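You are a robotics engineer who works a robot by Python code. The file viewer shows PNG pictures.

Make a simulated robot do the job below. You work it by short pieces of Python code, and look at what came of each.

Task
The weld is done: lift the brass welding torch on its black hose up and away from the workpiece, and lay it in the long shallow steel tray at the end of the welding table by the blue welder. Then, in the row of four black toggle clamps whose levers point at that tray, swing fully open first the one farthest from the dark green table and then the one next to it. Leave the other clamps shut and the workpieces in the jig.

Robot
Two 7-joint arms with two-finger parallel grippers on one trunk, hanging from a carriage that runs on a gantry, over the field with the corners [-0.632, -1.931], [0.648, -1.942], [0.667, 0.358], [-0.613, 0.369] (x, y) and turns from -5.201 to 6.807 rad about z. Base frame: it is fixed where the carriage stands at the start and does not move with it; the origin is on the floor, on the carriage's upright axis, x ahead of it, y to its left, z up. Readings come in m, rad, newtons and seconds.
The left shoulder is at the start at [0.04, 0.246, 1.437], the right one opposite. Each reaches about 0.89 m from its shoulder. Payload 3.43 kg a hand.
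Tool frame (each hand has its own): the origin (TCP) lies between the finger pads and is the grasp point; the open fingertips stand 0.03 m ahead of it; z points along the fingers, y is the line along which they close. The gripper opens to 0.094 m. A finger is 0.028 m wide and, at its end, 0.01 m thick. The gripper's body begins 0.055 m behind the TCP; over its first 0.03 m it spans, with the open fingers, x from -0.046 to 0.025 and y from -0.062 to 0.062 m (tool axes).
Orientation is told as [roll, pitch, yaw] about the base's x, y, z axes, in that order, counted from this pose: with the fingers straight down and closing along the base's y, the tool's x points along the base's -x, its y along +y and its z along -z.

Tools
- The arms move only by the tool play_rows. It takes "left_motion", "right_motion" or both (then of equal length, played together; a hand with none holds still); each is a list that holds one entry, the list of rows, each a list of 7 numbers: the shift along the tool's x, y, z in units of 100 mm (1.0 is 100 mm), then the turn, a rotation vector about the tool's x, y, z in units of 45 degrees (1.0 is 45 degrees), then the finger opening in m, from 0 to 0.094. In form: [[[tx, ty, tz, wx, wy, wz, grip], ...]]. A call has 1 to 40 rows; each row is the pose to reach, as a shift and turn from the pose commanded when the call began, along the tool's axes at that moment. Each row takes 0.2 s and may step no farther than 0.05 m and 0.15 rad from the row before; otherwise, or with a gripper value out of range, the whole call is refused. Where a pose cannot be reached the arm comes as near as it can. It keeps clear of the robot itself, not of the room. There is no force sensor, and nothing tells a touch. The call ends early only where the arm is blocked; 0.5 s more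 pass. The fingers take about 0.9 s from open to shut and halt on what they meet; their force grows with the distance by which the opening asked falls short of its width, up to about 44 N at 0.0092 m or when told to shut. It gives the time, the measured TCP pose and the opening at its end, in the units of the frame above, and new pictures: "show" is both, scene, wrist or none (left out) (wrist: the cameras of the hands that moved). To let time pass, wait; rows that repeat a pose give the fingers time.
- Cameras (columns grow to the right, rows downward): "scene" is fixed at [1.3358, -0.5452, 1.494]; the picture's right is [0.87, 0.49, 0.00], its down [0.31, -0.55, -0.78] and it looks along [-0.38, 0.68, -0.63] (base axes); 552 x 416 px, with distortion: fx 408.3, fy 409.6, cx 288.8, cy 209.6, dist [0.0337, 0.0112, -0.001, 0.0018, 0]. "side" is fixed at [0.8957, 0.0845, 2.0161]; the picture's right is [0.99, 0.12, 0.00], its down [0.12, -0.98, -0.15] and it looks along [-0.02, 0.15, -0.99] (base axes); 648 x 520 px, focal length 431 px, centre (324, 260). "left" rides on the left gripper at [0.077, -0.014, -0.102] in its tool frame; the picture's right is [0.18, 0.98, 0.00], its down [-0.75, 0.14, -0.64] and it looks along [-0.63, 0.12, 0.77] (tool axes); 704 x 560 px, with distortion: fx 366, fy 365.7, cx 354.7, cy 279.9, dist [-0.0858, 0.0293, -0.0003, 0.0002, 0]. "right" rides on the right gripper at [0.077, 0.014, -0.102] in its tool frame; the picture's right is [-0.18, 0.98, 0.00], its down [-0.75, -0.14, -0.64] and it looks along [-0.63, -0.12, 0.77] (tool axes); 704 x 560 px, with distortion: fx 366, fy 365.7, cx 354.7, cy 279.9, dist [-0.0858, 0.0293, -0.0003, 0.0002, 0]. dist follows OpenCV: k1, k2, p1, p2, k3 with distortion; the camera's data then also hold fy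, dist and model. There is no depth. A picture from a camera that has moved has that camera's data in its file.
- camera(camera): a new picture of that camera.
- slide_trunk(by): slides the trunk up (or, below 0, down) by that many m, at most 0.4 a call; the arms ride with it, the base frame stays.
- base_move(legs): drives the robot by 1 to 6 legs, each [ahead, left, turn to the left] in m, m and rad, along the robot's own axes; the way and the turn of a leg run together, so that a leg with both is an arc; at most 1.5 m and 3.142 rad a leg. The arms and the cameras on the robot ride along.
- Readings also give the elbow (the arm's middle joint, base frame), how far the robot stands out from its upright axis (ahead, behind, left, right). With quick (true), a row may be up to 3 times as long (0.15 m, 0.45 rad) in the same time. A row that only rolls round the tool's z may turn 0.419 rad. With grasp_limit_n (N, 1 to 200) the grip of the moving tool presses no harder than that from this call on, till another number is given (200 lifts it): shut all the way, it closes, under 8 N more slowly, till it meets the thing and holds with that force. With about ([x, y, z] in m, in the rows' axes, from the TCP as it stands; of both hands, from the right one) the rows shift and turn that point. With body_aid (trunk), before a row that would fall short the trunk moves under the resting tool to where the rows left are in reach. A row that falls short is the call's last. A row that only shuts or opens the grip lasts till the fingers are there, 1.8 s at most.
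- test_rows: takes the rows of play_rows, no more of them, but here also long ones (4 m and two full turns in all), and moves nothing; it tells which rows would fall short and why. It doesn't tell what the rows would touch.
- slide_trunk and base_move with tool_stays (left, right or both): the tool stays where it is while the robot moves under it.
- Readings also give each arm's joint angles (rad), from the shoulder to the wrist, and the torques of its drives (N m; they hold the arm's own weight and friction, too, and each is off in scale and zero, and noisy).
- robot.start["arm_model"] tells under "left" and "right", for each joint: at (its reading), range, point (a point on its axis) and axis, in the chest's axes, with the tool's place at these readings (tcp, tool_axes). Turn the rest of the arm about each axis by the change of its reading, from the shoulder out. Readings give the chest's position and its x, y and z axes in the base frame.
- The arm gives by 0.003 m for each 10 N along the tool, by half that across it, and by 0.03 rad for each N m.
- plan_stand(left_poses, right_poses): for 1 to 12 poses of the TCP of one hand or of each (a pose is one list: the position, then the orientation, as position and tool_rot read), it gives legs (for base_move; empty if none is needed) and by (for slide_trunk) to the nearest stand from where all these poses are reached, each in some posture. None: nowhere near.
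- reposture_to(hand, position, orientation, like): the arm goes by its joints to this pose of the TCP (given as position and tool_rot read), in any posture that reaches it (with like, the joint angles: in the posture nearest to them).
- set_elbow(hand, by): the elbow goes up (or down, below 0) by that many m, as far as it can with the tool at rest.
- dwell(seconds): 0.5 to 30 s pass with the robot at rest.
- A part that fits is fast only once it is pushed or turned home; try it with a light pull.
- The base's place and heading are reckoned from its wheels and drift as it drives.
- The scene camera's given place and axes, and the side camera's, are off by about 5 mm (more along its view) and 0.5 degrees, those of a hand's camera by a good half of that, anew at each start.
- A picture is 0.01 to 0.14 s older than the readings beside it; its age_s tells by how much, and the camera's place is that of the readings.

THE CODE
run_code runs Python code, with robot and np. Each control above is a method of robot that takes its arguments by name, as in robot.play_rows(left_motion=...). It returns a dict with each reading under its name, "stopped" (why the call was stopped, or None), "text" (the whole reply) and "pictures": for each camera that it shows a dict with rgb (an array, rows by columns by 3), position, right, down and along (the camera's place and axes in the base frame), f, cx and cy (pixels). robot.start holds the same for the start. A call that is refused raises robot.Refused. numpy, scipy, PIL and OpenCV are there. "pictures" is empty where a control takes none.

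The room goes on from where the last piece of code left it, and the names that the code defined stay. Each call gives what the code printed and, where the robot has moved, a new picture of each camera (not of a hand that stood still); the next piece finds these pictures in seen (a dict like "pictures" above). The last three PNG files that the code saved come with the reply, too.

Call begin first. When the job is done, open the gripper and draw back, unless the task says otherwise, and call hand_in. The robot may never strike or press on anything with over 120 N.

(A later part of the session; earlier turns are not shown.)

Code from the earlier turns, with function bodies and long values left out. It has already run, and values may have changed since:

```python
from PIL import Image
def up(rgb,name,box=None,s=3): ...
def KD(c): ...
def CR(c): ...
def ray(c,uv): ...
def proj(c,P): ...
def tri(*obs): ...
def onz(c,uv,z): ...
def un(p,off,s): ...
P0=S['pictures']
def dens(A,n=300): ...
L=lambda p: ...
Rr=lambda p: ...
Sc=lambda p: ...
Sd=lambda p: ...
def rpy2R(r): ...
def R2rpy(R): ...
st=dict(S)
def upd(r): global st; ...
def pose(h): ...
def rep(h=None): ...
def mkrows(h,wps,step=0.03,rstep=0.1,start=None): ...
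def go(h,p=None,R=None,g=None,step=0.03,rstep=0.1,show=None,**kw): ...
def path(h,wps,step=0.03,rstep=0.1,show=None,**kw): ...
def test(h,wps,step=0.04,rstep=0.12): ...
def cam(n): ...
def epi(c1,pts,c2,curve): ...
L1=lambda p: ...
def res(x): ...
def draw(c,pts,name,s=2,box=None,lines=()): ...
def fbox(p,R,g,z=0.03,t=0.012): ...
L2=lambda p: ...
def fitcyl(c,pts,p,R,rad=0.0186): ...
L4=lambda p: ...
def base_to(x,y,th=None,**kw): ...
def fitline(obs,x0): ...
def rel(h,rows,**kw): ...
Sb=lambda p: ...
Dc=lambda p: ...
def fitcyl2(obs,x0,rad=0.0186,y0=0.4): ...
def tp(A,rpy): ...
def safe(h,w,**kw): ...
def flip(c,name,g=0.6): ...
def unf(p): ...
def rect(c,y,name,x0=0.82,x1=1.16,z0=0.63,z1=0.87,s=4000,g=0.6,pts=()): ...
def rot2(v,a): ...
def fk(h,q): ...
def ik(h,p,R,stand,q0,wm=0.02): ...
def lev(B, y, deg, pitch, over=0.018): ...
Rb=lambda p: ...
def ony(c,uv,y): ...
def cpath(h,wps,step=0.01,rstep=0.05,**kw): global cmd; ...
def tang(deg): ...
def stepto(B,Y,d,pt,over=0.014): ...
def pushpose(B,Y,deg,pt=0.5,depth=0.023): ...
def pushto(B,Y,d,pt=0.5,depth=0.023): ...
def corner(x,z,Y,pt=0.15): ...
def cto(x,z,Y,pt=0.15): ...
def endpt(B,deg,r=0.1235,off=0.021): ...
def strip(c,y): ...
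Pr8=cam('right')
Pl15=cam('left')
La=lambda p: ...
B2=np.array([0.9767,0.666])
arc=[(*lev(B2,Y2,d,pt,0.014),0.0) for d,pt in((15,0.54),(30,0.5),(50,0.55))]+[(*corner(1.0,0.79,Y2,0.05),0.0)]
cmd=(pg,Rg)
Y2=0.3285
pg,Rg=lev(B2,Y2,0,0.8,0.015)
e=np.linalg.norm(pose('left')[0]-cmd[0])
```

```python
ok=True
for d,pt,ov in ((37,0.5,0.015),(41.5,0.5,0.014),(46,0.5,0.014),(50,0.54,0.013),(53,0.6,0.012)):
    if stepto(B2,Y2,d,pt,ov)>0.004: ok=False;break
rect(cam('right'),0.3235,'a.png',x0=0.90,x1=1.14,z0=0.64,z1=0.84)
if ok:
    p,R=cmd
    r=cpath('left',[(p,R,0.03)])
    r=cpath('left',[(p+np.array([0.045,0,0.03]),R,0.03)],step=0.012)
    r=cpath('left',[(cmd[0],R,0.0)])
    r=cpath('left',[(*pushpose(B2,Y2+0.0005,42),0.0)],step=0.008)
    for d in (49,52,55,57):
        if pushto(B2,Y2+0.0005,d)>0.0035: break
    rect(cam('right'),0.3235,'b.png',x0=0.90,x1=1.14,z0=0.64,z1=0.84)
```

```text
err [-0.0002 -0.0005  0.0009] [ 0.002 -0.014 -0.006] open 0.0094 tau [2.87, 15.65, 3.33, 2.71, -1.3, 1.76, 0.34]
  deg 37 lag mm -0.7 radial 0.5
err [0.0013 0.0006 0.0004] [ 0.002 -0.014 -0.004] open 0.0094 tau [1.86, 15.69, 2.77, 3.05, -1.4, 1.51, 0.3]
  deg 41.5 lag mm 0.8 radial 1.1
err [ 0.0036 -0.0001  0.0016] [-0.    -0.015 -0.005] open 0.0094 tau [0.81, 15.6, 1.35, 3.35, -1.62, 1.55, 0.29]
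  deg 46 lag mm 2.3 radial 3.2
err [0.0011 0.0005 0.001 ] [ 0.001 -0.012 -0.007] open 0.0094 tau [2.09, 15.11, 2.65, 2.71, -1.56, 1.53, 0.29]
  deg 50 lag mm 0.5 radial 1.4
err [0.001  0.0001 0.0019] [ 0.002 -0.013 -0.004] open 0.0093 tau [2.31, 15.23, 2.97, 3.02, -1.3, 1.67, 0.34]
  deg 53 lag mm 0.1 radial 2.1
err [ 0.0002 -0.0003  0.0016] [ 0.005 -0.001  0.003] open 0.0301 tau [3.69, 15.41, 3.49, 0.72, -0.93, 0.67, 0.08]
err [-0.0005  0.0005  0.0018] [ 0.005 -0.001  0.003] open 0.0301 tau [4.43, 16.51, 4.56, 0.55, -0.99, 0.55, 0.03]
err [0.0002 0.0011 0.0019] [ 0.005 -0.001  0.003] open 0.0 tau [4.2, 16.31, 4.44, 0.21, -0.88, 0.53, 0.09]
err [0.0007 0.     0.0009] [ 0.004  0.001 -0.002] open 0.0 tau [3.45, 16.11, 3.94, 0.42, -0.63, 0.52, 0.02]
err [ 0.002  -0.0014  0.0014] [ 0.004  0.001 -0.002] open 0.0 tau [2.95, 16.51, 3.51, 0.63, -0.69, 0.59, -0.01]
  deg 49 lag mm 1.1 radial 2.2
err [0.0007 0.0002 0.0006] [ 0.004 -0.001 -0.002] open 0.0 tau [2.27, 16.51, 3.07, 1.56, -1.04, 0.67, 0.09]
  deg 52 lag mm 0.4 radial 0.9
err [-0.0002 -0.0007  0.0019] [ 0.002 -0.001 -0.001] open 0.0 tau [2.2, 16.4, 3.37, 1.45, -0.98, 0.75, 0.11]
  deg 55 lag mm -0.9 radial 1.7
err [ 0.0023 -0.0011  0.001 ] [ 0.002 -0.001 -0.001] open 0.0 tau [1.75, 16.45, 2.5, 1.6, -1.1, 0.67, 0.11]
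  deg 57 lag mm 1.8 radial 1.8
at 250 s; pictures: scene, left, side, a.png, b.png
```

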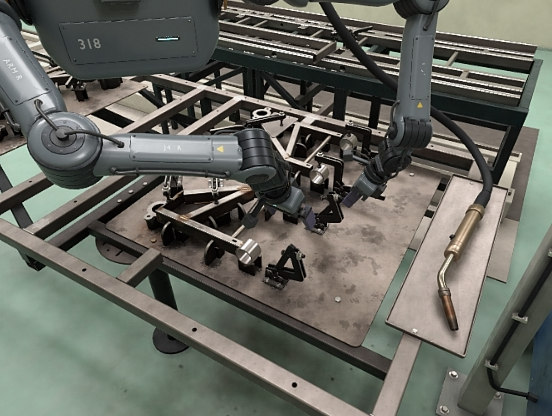

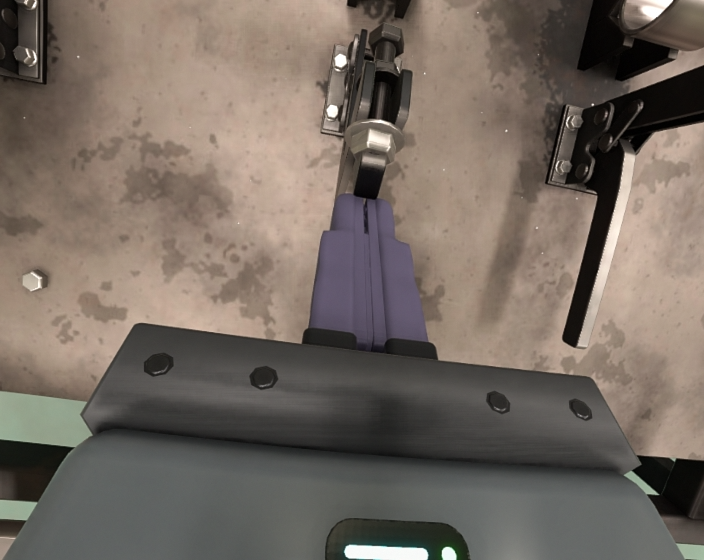

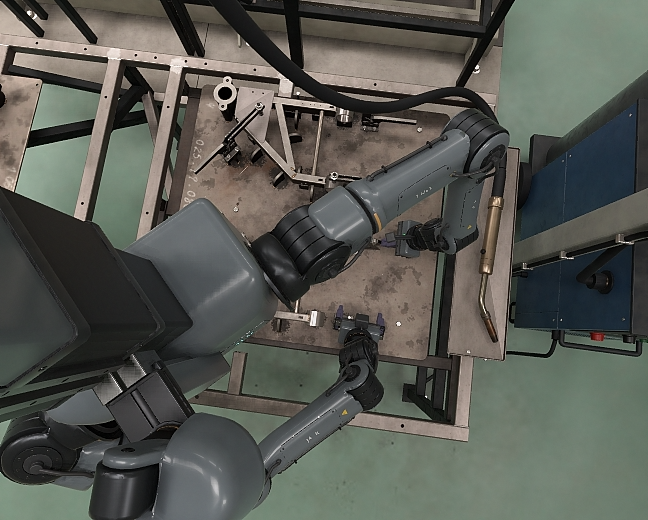

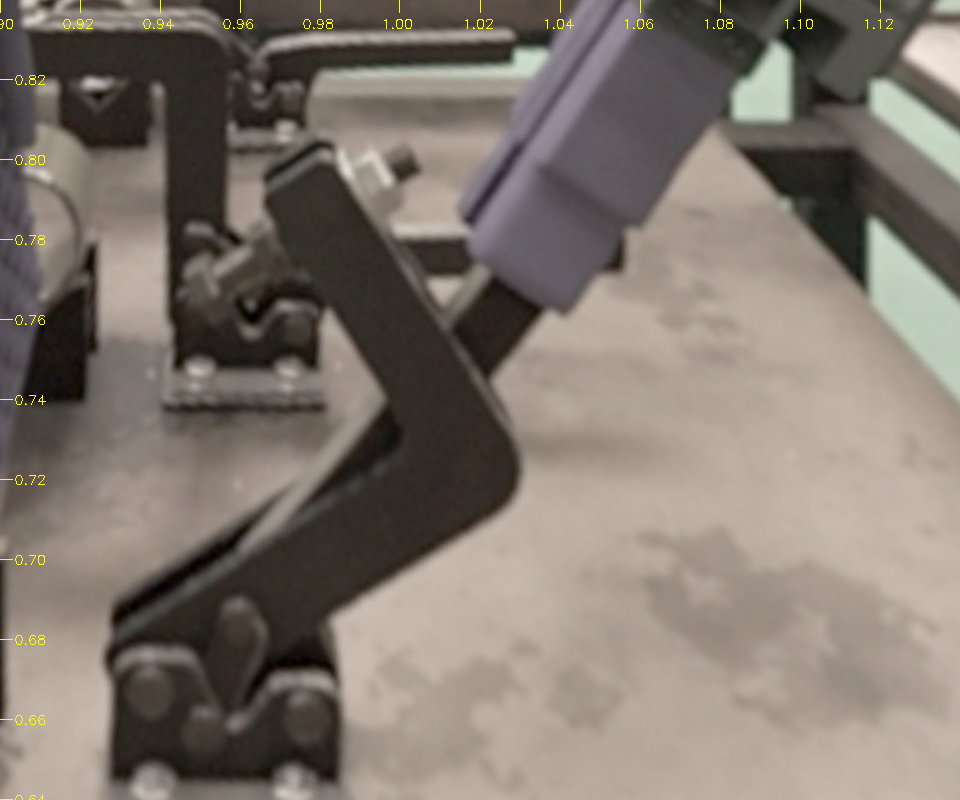

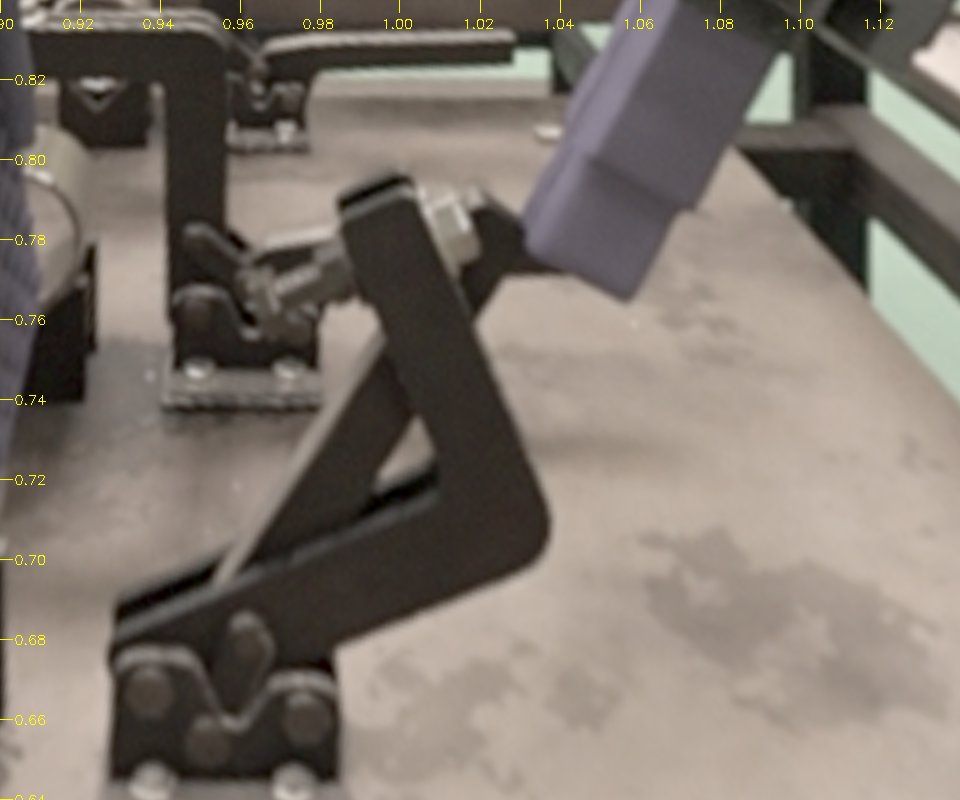

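```python
Yp=Y2+0.0005
pushto(B2,Yp,58.5)
r=cpath('left',[(*corner(1.044,0.78,Yp,0.5),0.0),(*corner(*endpt(B2,56,0.138),Yp,0.05),0.0)],step=0.006)
r=cpath('left',[(*corner(*endpt(B2,58,0.134),Yp,0.05),0.0),(*corner(*endpt(B2,58),Yp,0.05),0.0)],step=0.004)
def strip(c,y): 
    rect(c,y,'/tmp/t.png',x0=0.95,x1=1.06,z0=0.66,z1=0.82,s=3200);return np.array(Image.open('/tmp/t.png'))
ims=[strip(cam('right'),0.3235)]
for d in (61,64,66.5):
    lag=cto(*endpt(B2,d),Yp,0.05);ims.append(strip(cam('right'),0.3235))
    if lag>0.005: break
Image.fromarray(np.hstack(ims)).save('a.png');rep('left')
```

```text
err [-0.      0.0003  0.0014] [ 0.004 -0.001 -0.002] open 0.0 tau [1.98, 16.09, 2.79, 2.28, -1.12, 0.85, 0.12]
  deg 58.5 lag mm -0.5 radial 1.3
err [0.0006 0.     0.0004] [ 0.007 -0.005 -0.   ] open 0.0 tau [0.75, 15.48, 1.76, 2.48, -0.02, 0.1, 0.06]
err [ 0.0009 -0.0001  0.0011] [ 0.003 -0.002 -0.   ] open 0.0 tau [0.63, 15.26, 1.65, 3.03, -0.08, 0.06, 0.08]
err [ 0.0028 -0.0004  0.0023] [ 0.005 -0.01   0.002] open 0.0 tau [-0.8, 13.57, 0.15, 5.19, -0.54, 0.93, 0.06]
  x 1.0182069742504953 lag mm 2.8 up 2.3
err [ 0.0029 -0.0011  0.0044] [ 0.004 -0.008 -0.   ] open 0.0 tau [-1.28, 13.04, 0.27, 3.03, -0.71, 0.59, 0.09]
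  x 1.0119641616561685 lag mm 2.9 up 4.4
err [ 0.0016 -0.0006  0.0044] [ 0.005 -0.007 -0.   ] open 0.0 tau [-1.79, 12.93, -0.26, 3.57, -0.61, 0.55, 0.01]
  x 1.0066872484501803 lag mm 1.6 up 4.4
left [1.0238 0.3284 0.8213] [0.005 0.043 0.   ] open 0.0 q [ 0.098  1.691 -1.555  2.133 -0.161 -0.408  2.452] elb [1.1078 0.4298 1.3534] tau [-1.79 12.93 -0.26  3.57 -0.61  0.55  0.01]
t 257.4 base [0.6494, 0.0601, -0.813] chest [0.6537, 0.0581, 1.3398]
at 257 s; pictures: scene, left, side, t.png, a.png
```

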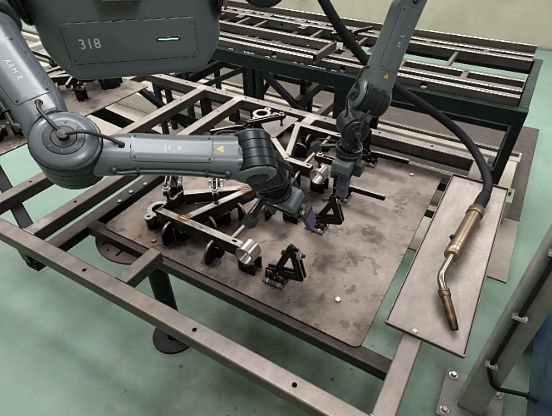

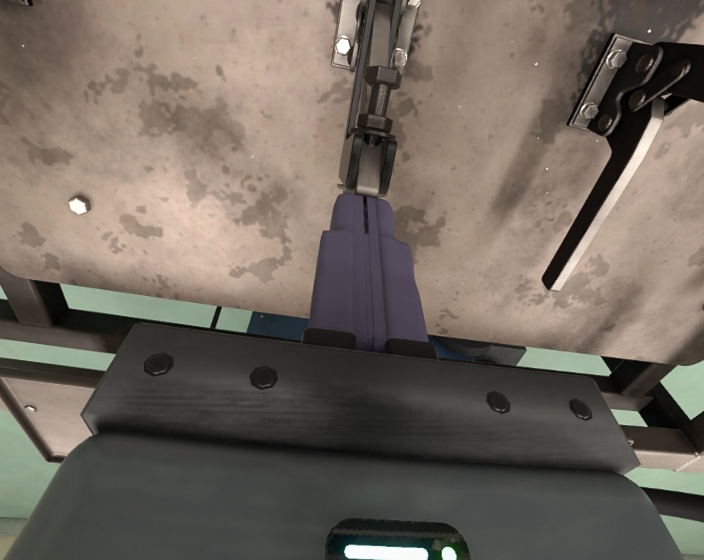

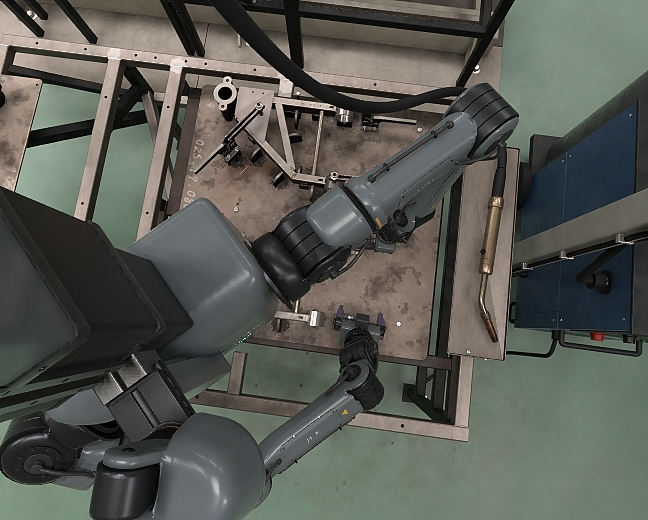

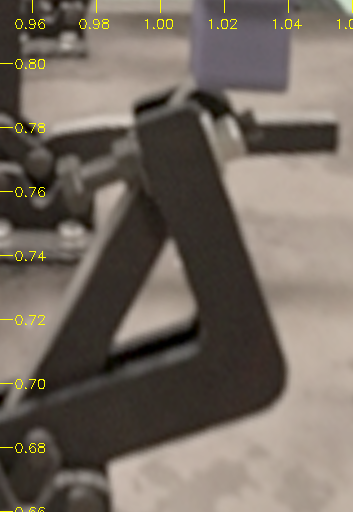

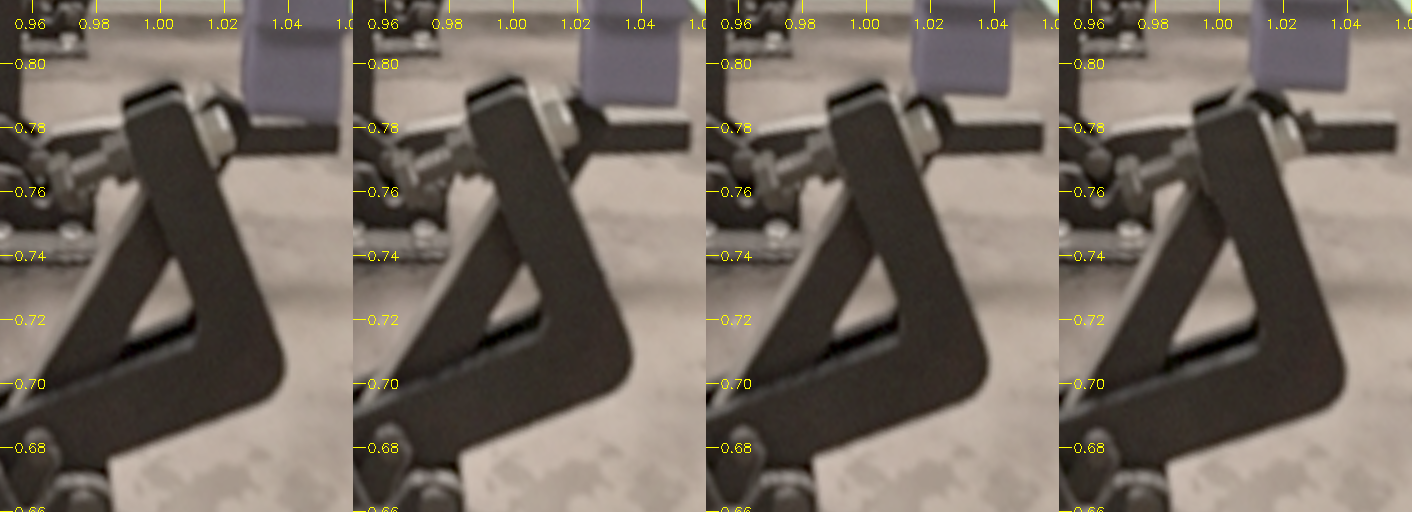

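```python
x,z=endpt(B2,66.5)
r=cpath('left',[(*corner(x,z+0.014,Yp,0.05),0.0),(*corner(*endpt(B2,61.5,0.136),Yp,0.05),0.0),(*corner(*endpt(B2,61.5),Yp,0.05),0.0)],step=0.004)
ims=[strip(cam('right'),0.3235)]
for d in (64,66.5,69):
    lag=cto(*endpt(B2,d),Yp,0.05);ims.append(strip(cam('right'),0.3235))
    if lag>0.006: break
Image.fromarray(np.hstack(ims)).save('a.png');rep('left')
```

```text
err [-0.0009 -0.0007  0.0028] [ 0.007 -0.003 -0.   ] open 0.0 tau [0.73, 13.8, 1.67, 1.97, -0.09, 0.15, 0.14]
err [ 0.0023 -0.001   0.0011] [ 0.003 -0.008 -0.001] open 0.0 tau [-1.06, 14.29, 0.11, 3.81, -0.49, 0.42, 0.05]
  x 1.0119641616561685 lag mm 2.3 up 1.1
err [ 0.0007 -0.0007  0.002 ] [ 0.004 -0.003  0.001] open 0.0 tau [-1.16, 13.44, 0.09, 2.85, -0.78, 0.18, 0.13]
  x 1.0066872484501803 lag mm 0.7 up 2.0
err [0.0009 0.0012 0.0025] [ 0.006 -0.006 -0.001] open 0.0 tau [-1.68, 13.56, -0.35, 3.9, -0.55, 0.44, 0.04]
  x 1.0013532528124034 lag mm 0.9 up 2.5
left [1.0177 0.3302 0.8206] [ 0.006  0.044 -0.001] open 0.0 q [ 0.084  1.688 -1.559  2.14  -0.143 -0.419  2.445] elb [1.1059 0.435  1.3479] tau [-1.68 13.56 -0.35  3.9  -0.55  0.44  0.04]
t 262.9 base [0.6494, 0.0601, -0.813] chest [0.6536, 0.0581, 1.3398]
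at 263 s; pictures: scene, left, side, t.png, a.png
```

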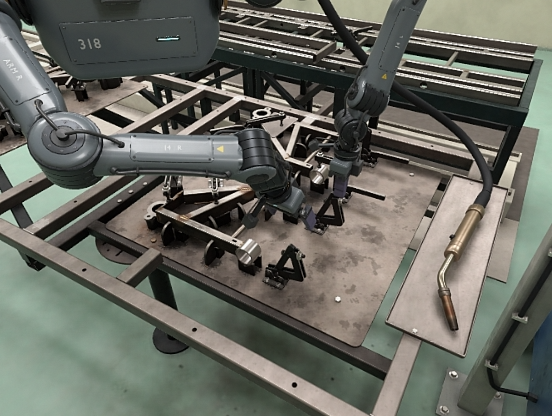

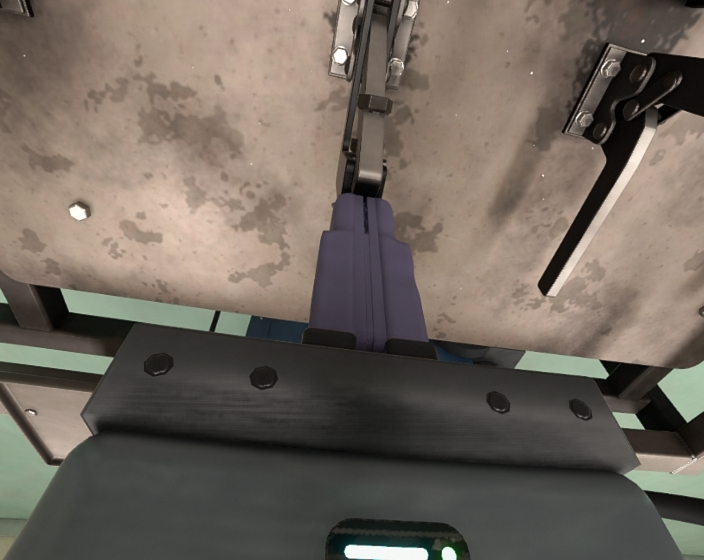

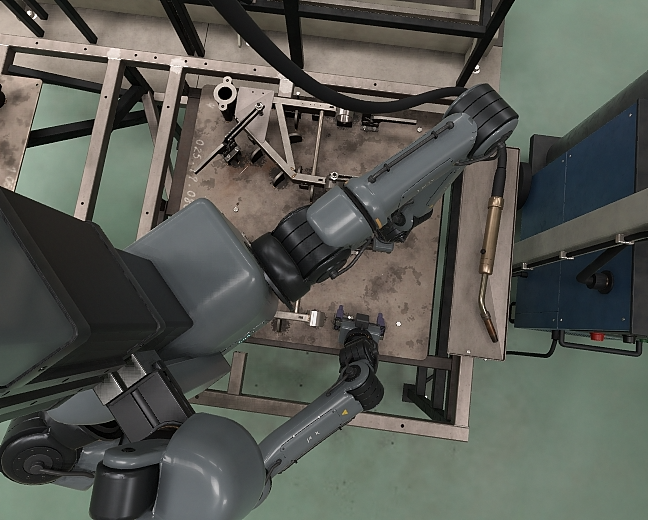

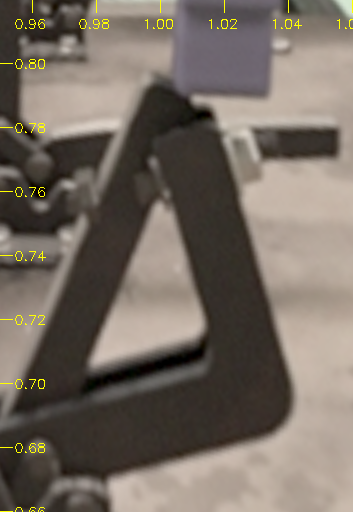

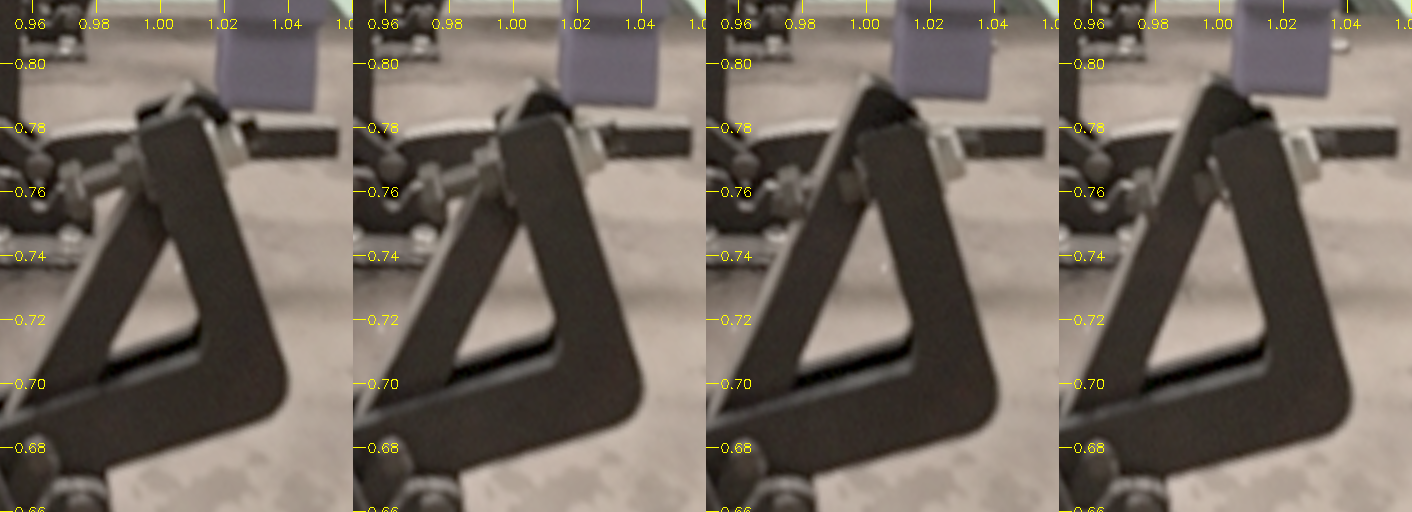

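```python
ims=[]
for d in (71,73):
    lag=cto(*endpt(B2,d),Yp,0.05);ims.append(strip(cam('right'),0.3235))
    if lag>0.0045: break
x,z=endpt(B2,d-1.5)
r=cpath('left',[(*corner(x,z+0.012,Yp,0.05),0.0),(*corner(1.035,0.835,Yp,0.2),0.0)],step=0.008)
r=upd(robot.dwell(seconds=2));ims.append(strip(cam('right'),0.3235))
Image.fromarray(np.hstack(ims)).save('a.png');rep('left')
```

```text
err [0.0041 0.     0.0025] [ 0.007 -0.01  -0.   ] open 0.0 tau [-2.25, 12.04, -1.06, 4.59, -1.28, 1.11, 0.07]
  x 0.9970517769878732 lag mm 4.1 up 2.5
err [0.006  0.0002 0.003 ] [ 0.007 -0.011 -0.   ] open 0.0 tau [-2.63, 11.9, -1.77, 5.69, -1.42, 1.34, 0.08]
  x 0.9927255056580343 lag mm 6.0 up 3.0
err [-0.0008  0.0002  0.0029] [ 0.001 -0.    -0.   ] open 0.0 tau [1.43, 15.81, 3.03, 1.29, -0.34, 0.35, 0.05]
left [1.0541 0.3292 0.8645] [0.001 0.198 0.   ] open 0.0 q [ 0.211  1.817 -1.464  2.126 -0.445 -0.126  2.529] elb [1.0947 0.436  1.3899] tau [ 1.45 15.57  2.84  1.75 -0.27  0.24  0.05]
t 268.5 base [0.6494, 0.0601, -0.813] chest [0.653, 0.0575, 1.3382]
at 268 s; pictures: scene, left, side, t.png, a.png
```

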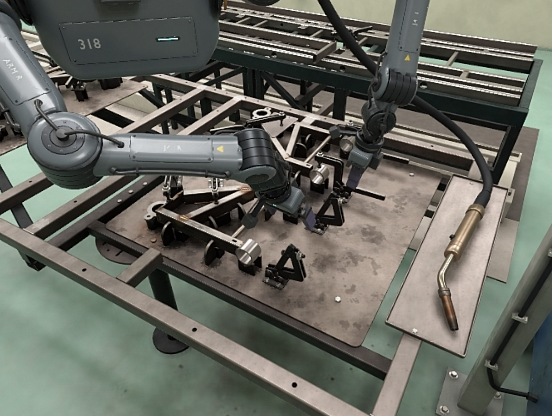

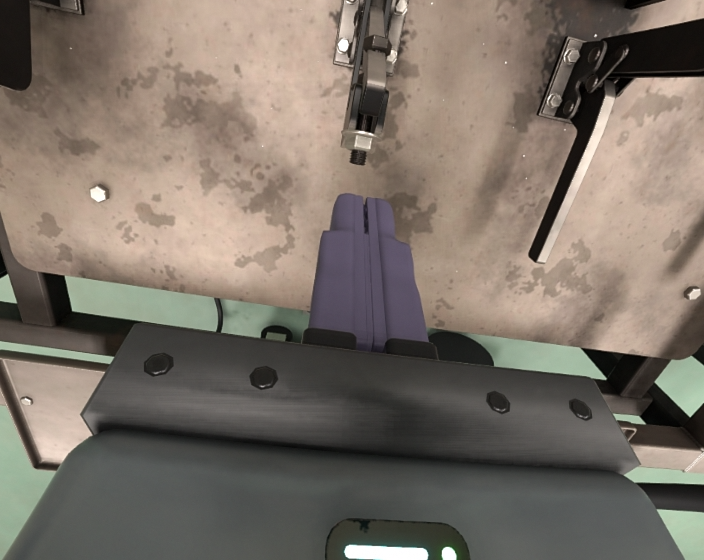

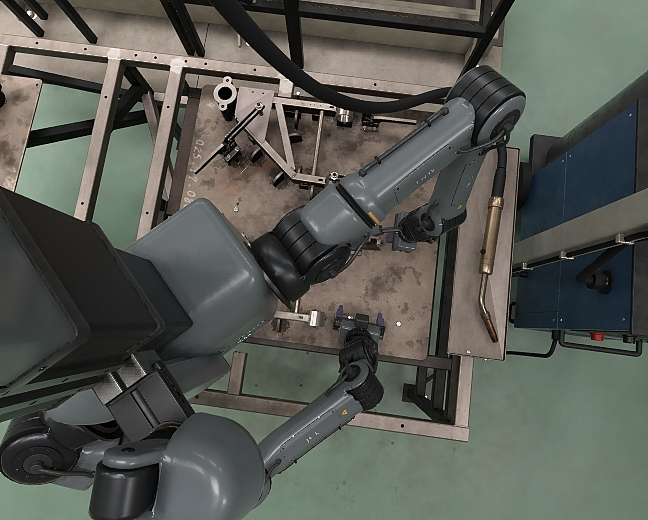

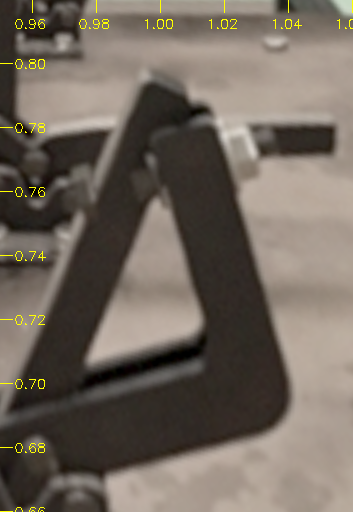

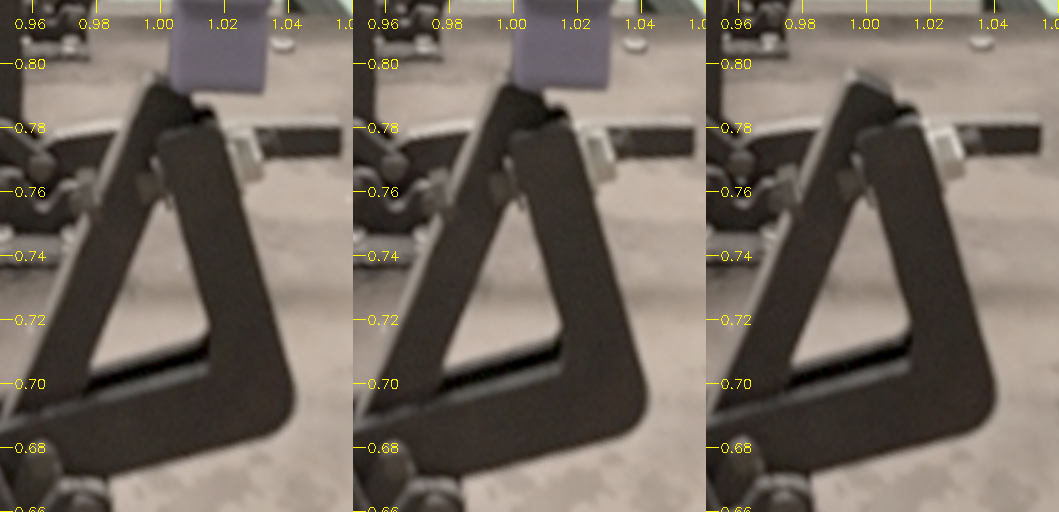

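```python
r=upd(robot.slide_trunk(by=0.15))
r=rel('left',[[0,0,0,0,0,0,0.094]],grasp_limit_n=200)
r=base_to(0.62,-0.50)
r=base_to(0.30,-0.70)
r=upd(robot.dwell(seconds=10));rep()
sc=cam('scene');sd=cam('side')
up(sc['rgb'],'a.png',(100,60,552,380),3)
up(np.vstack([P0['side']['rgb'][60:380,140:540],sd['rgb'][60:380,140:540]]),'b.png',None,2.2)
```

```text
left [ 0.6974 -0.4304  1.0128] [ 0.008  0.2   -0.001] open 0.0938 q [ 0.211  1.819 -1.457  2.128 -0.461 -0.126  2.534] elb [ 0.7391 -0.3267  1.5399] tau [ 1.51 15.3   2.92  1.64 -0.27  0.32  0.05]
right [ 0.6257 -0.6596  1.0304] [ 0.    -0.5    1.496] open 0.0939 q [ 0.953 -0.33  -1.698  1.241 -1.082 -0.211  0.688] elb [ 0.4172 -0.9876  1.3002] tau [14.39 -8.85  7.38  4.87  0.55  0.21  0.18]
t 288.0 base [0.3006, -0.7003, -0.809] chest [0.2951, -0.7013, 1.4859]
at 288 s; pictures: scene, right, left, side, a.png, b.png
```

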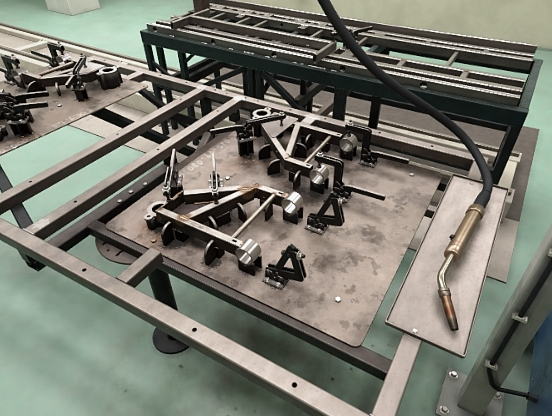

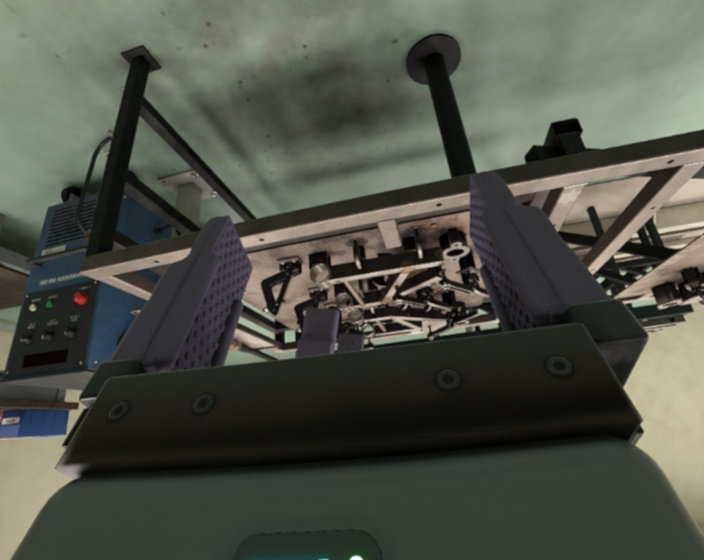

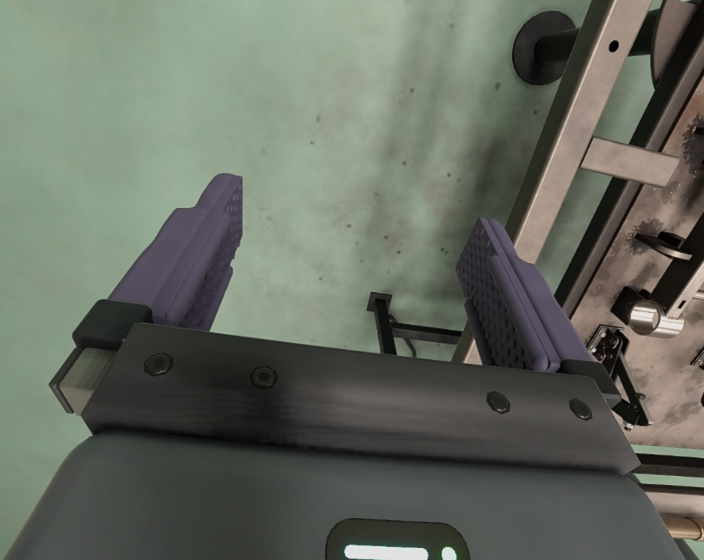

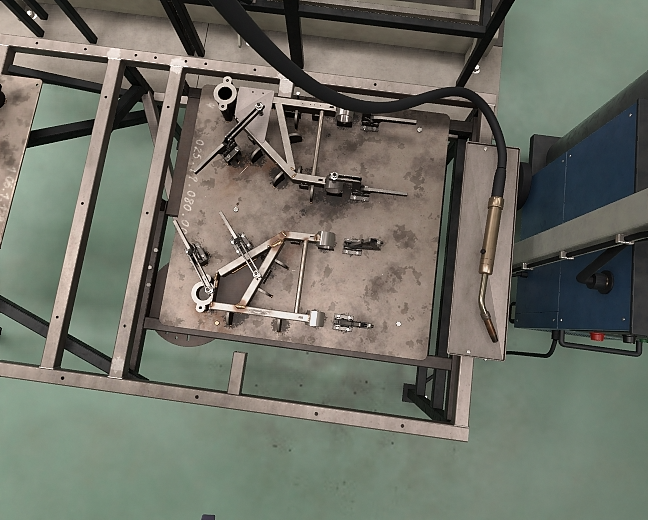

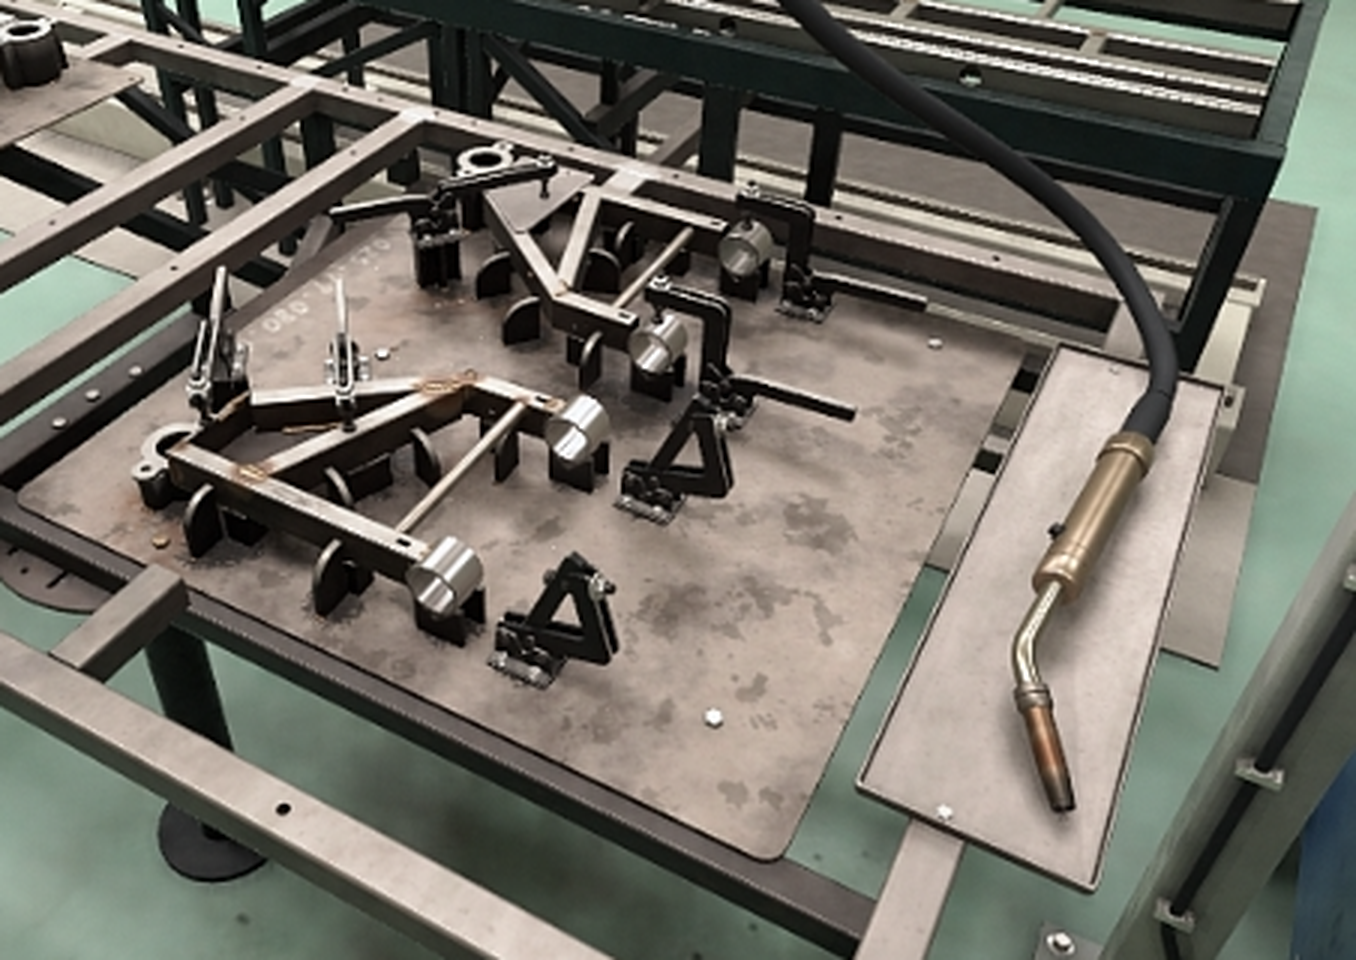

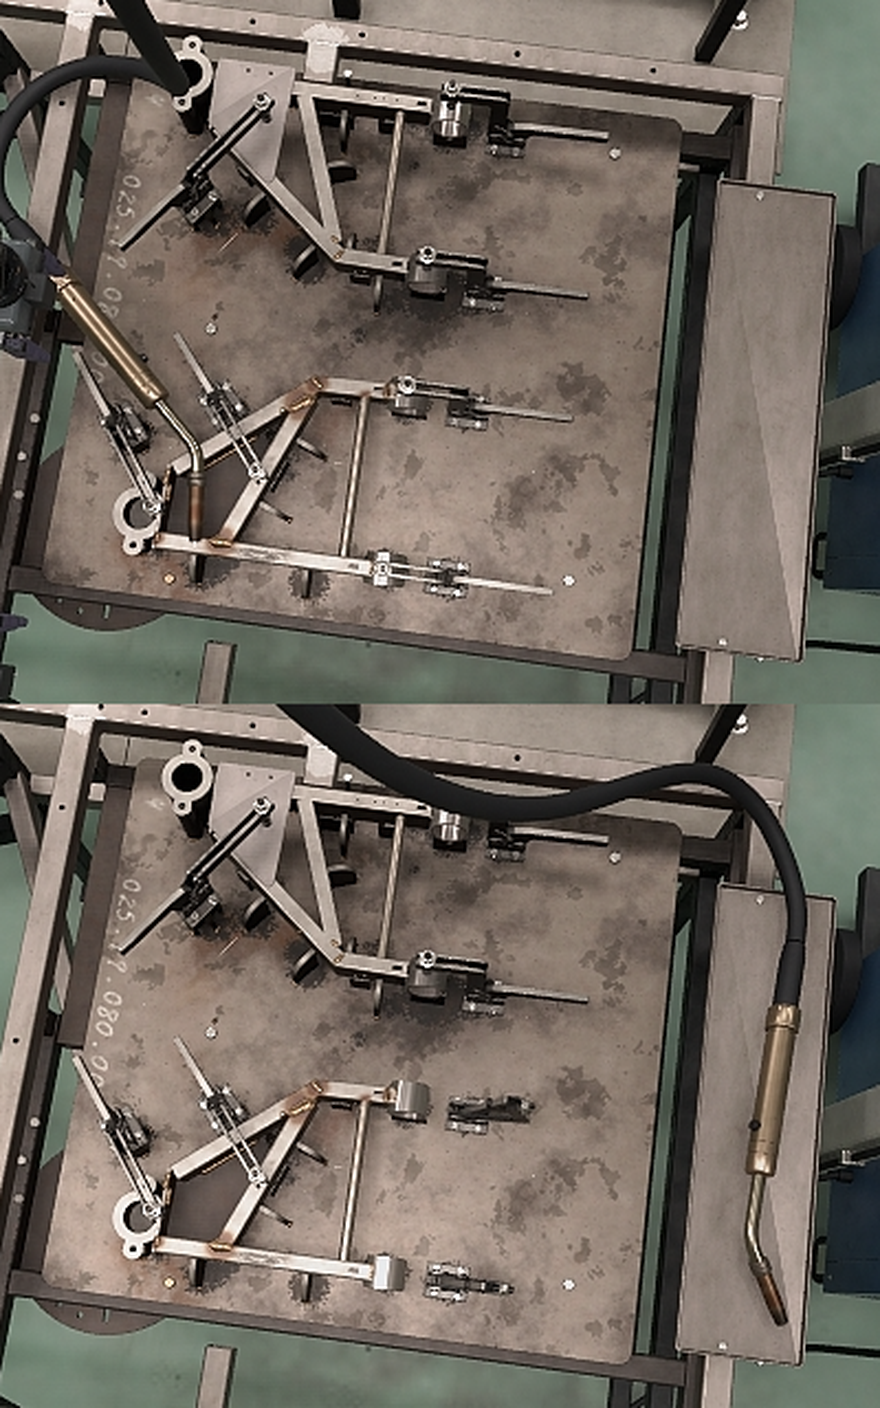

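Request:
hand_in()

```text
Handed in.
```

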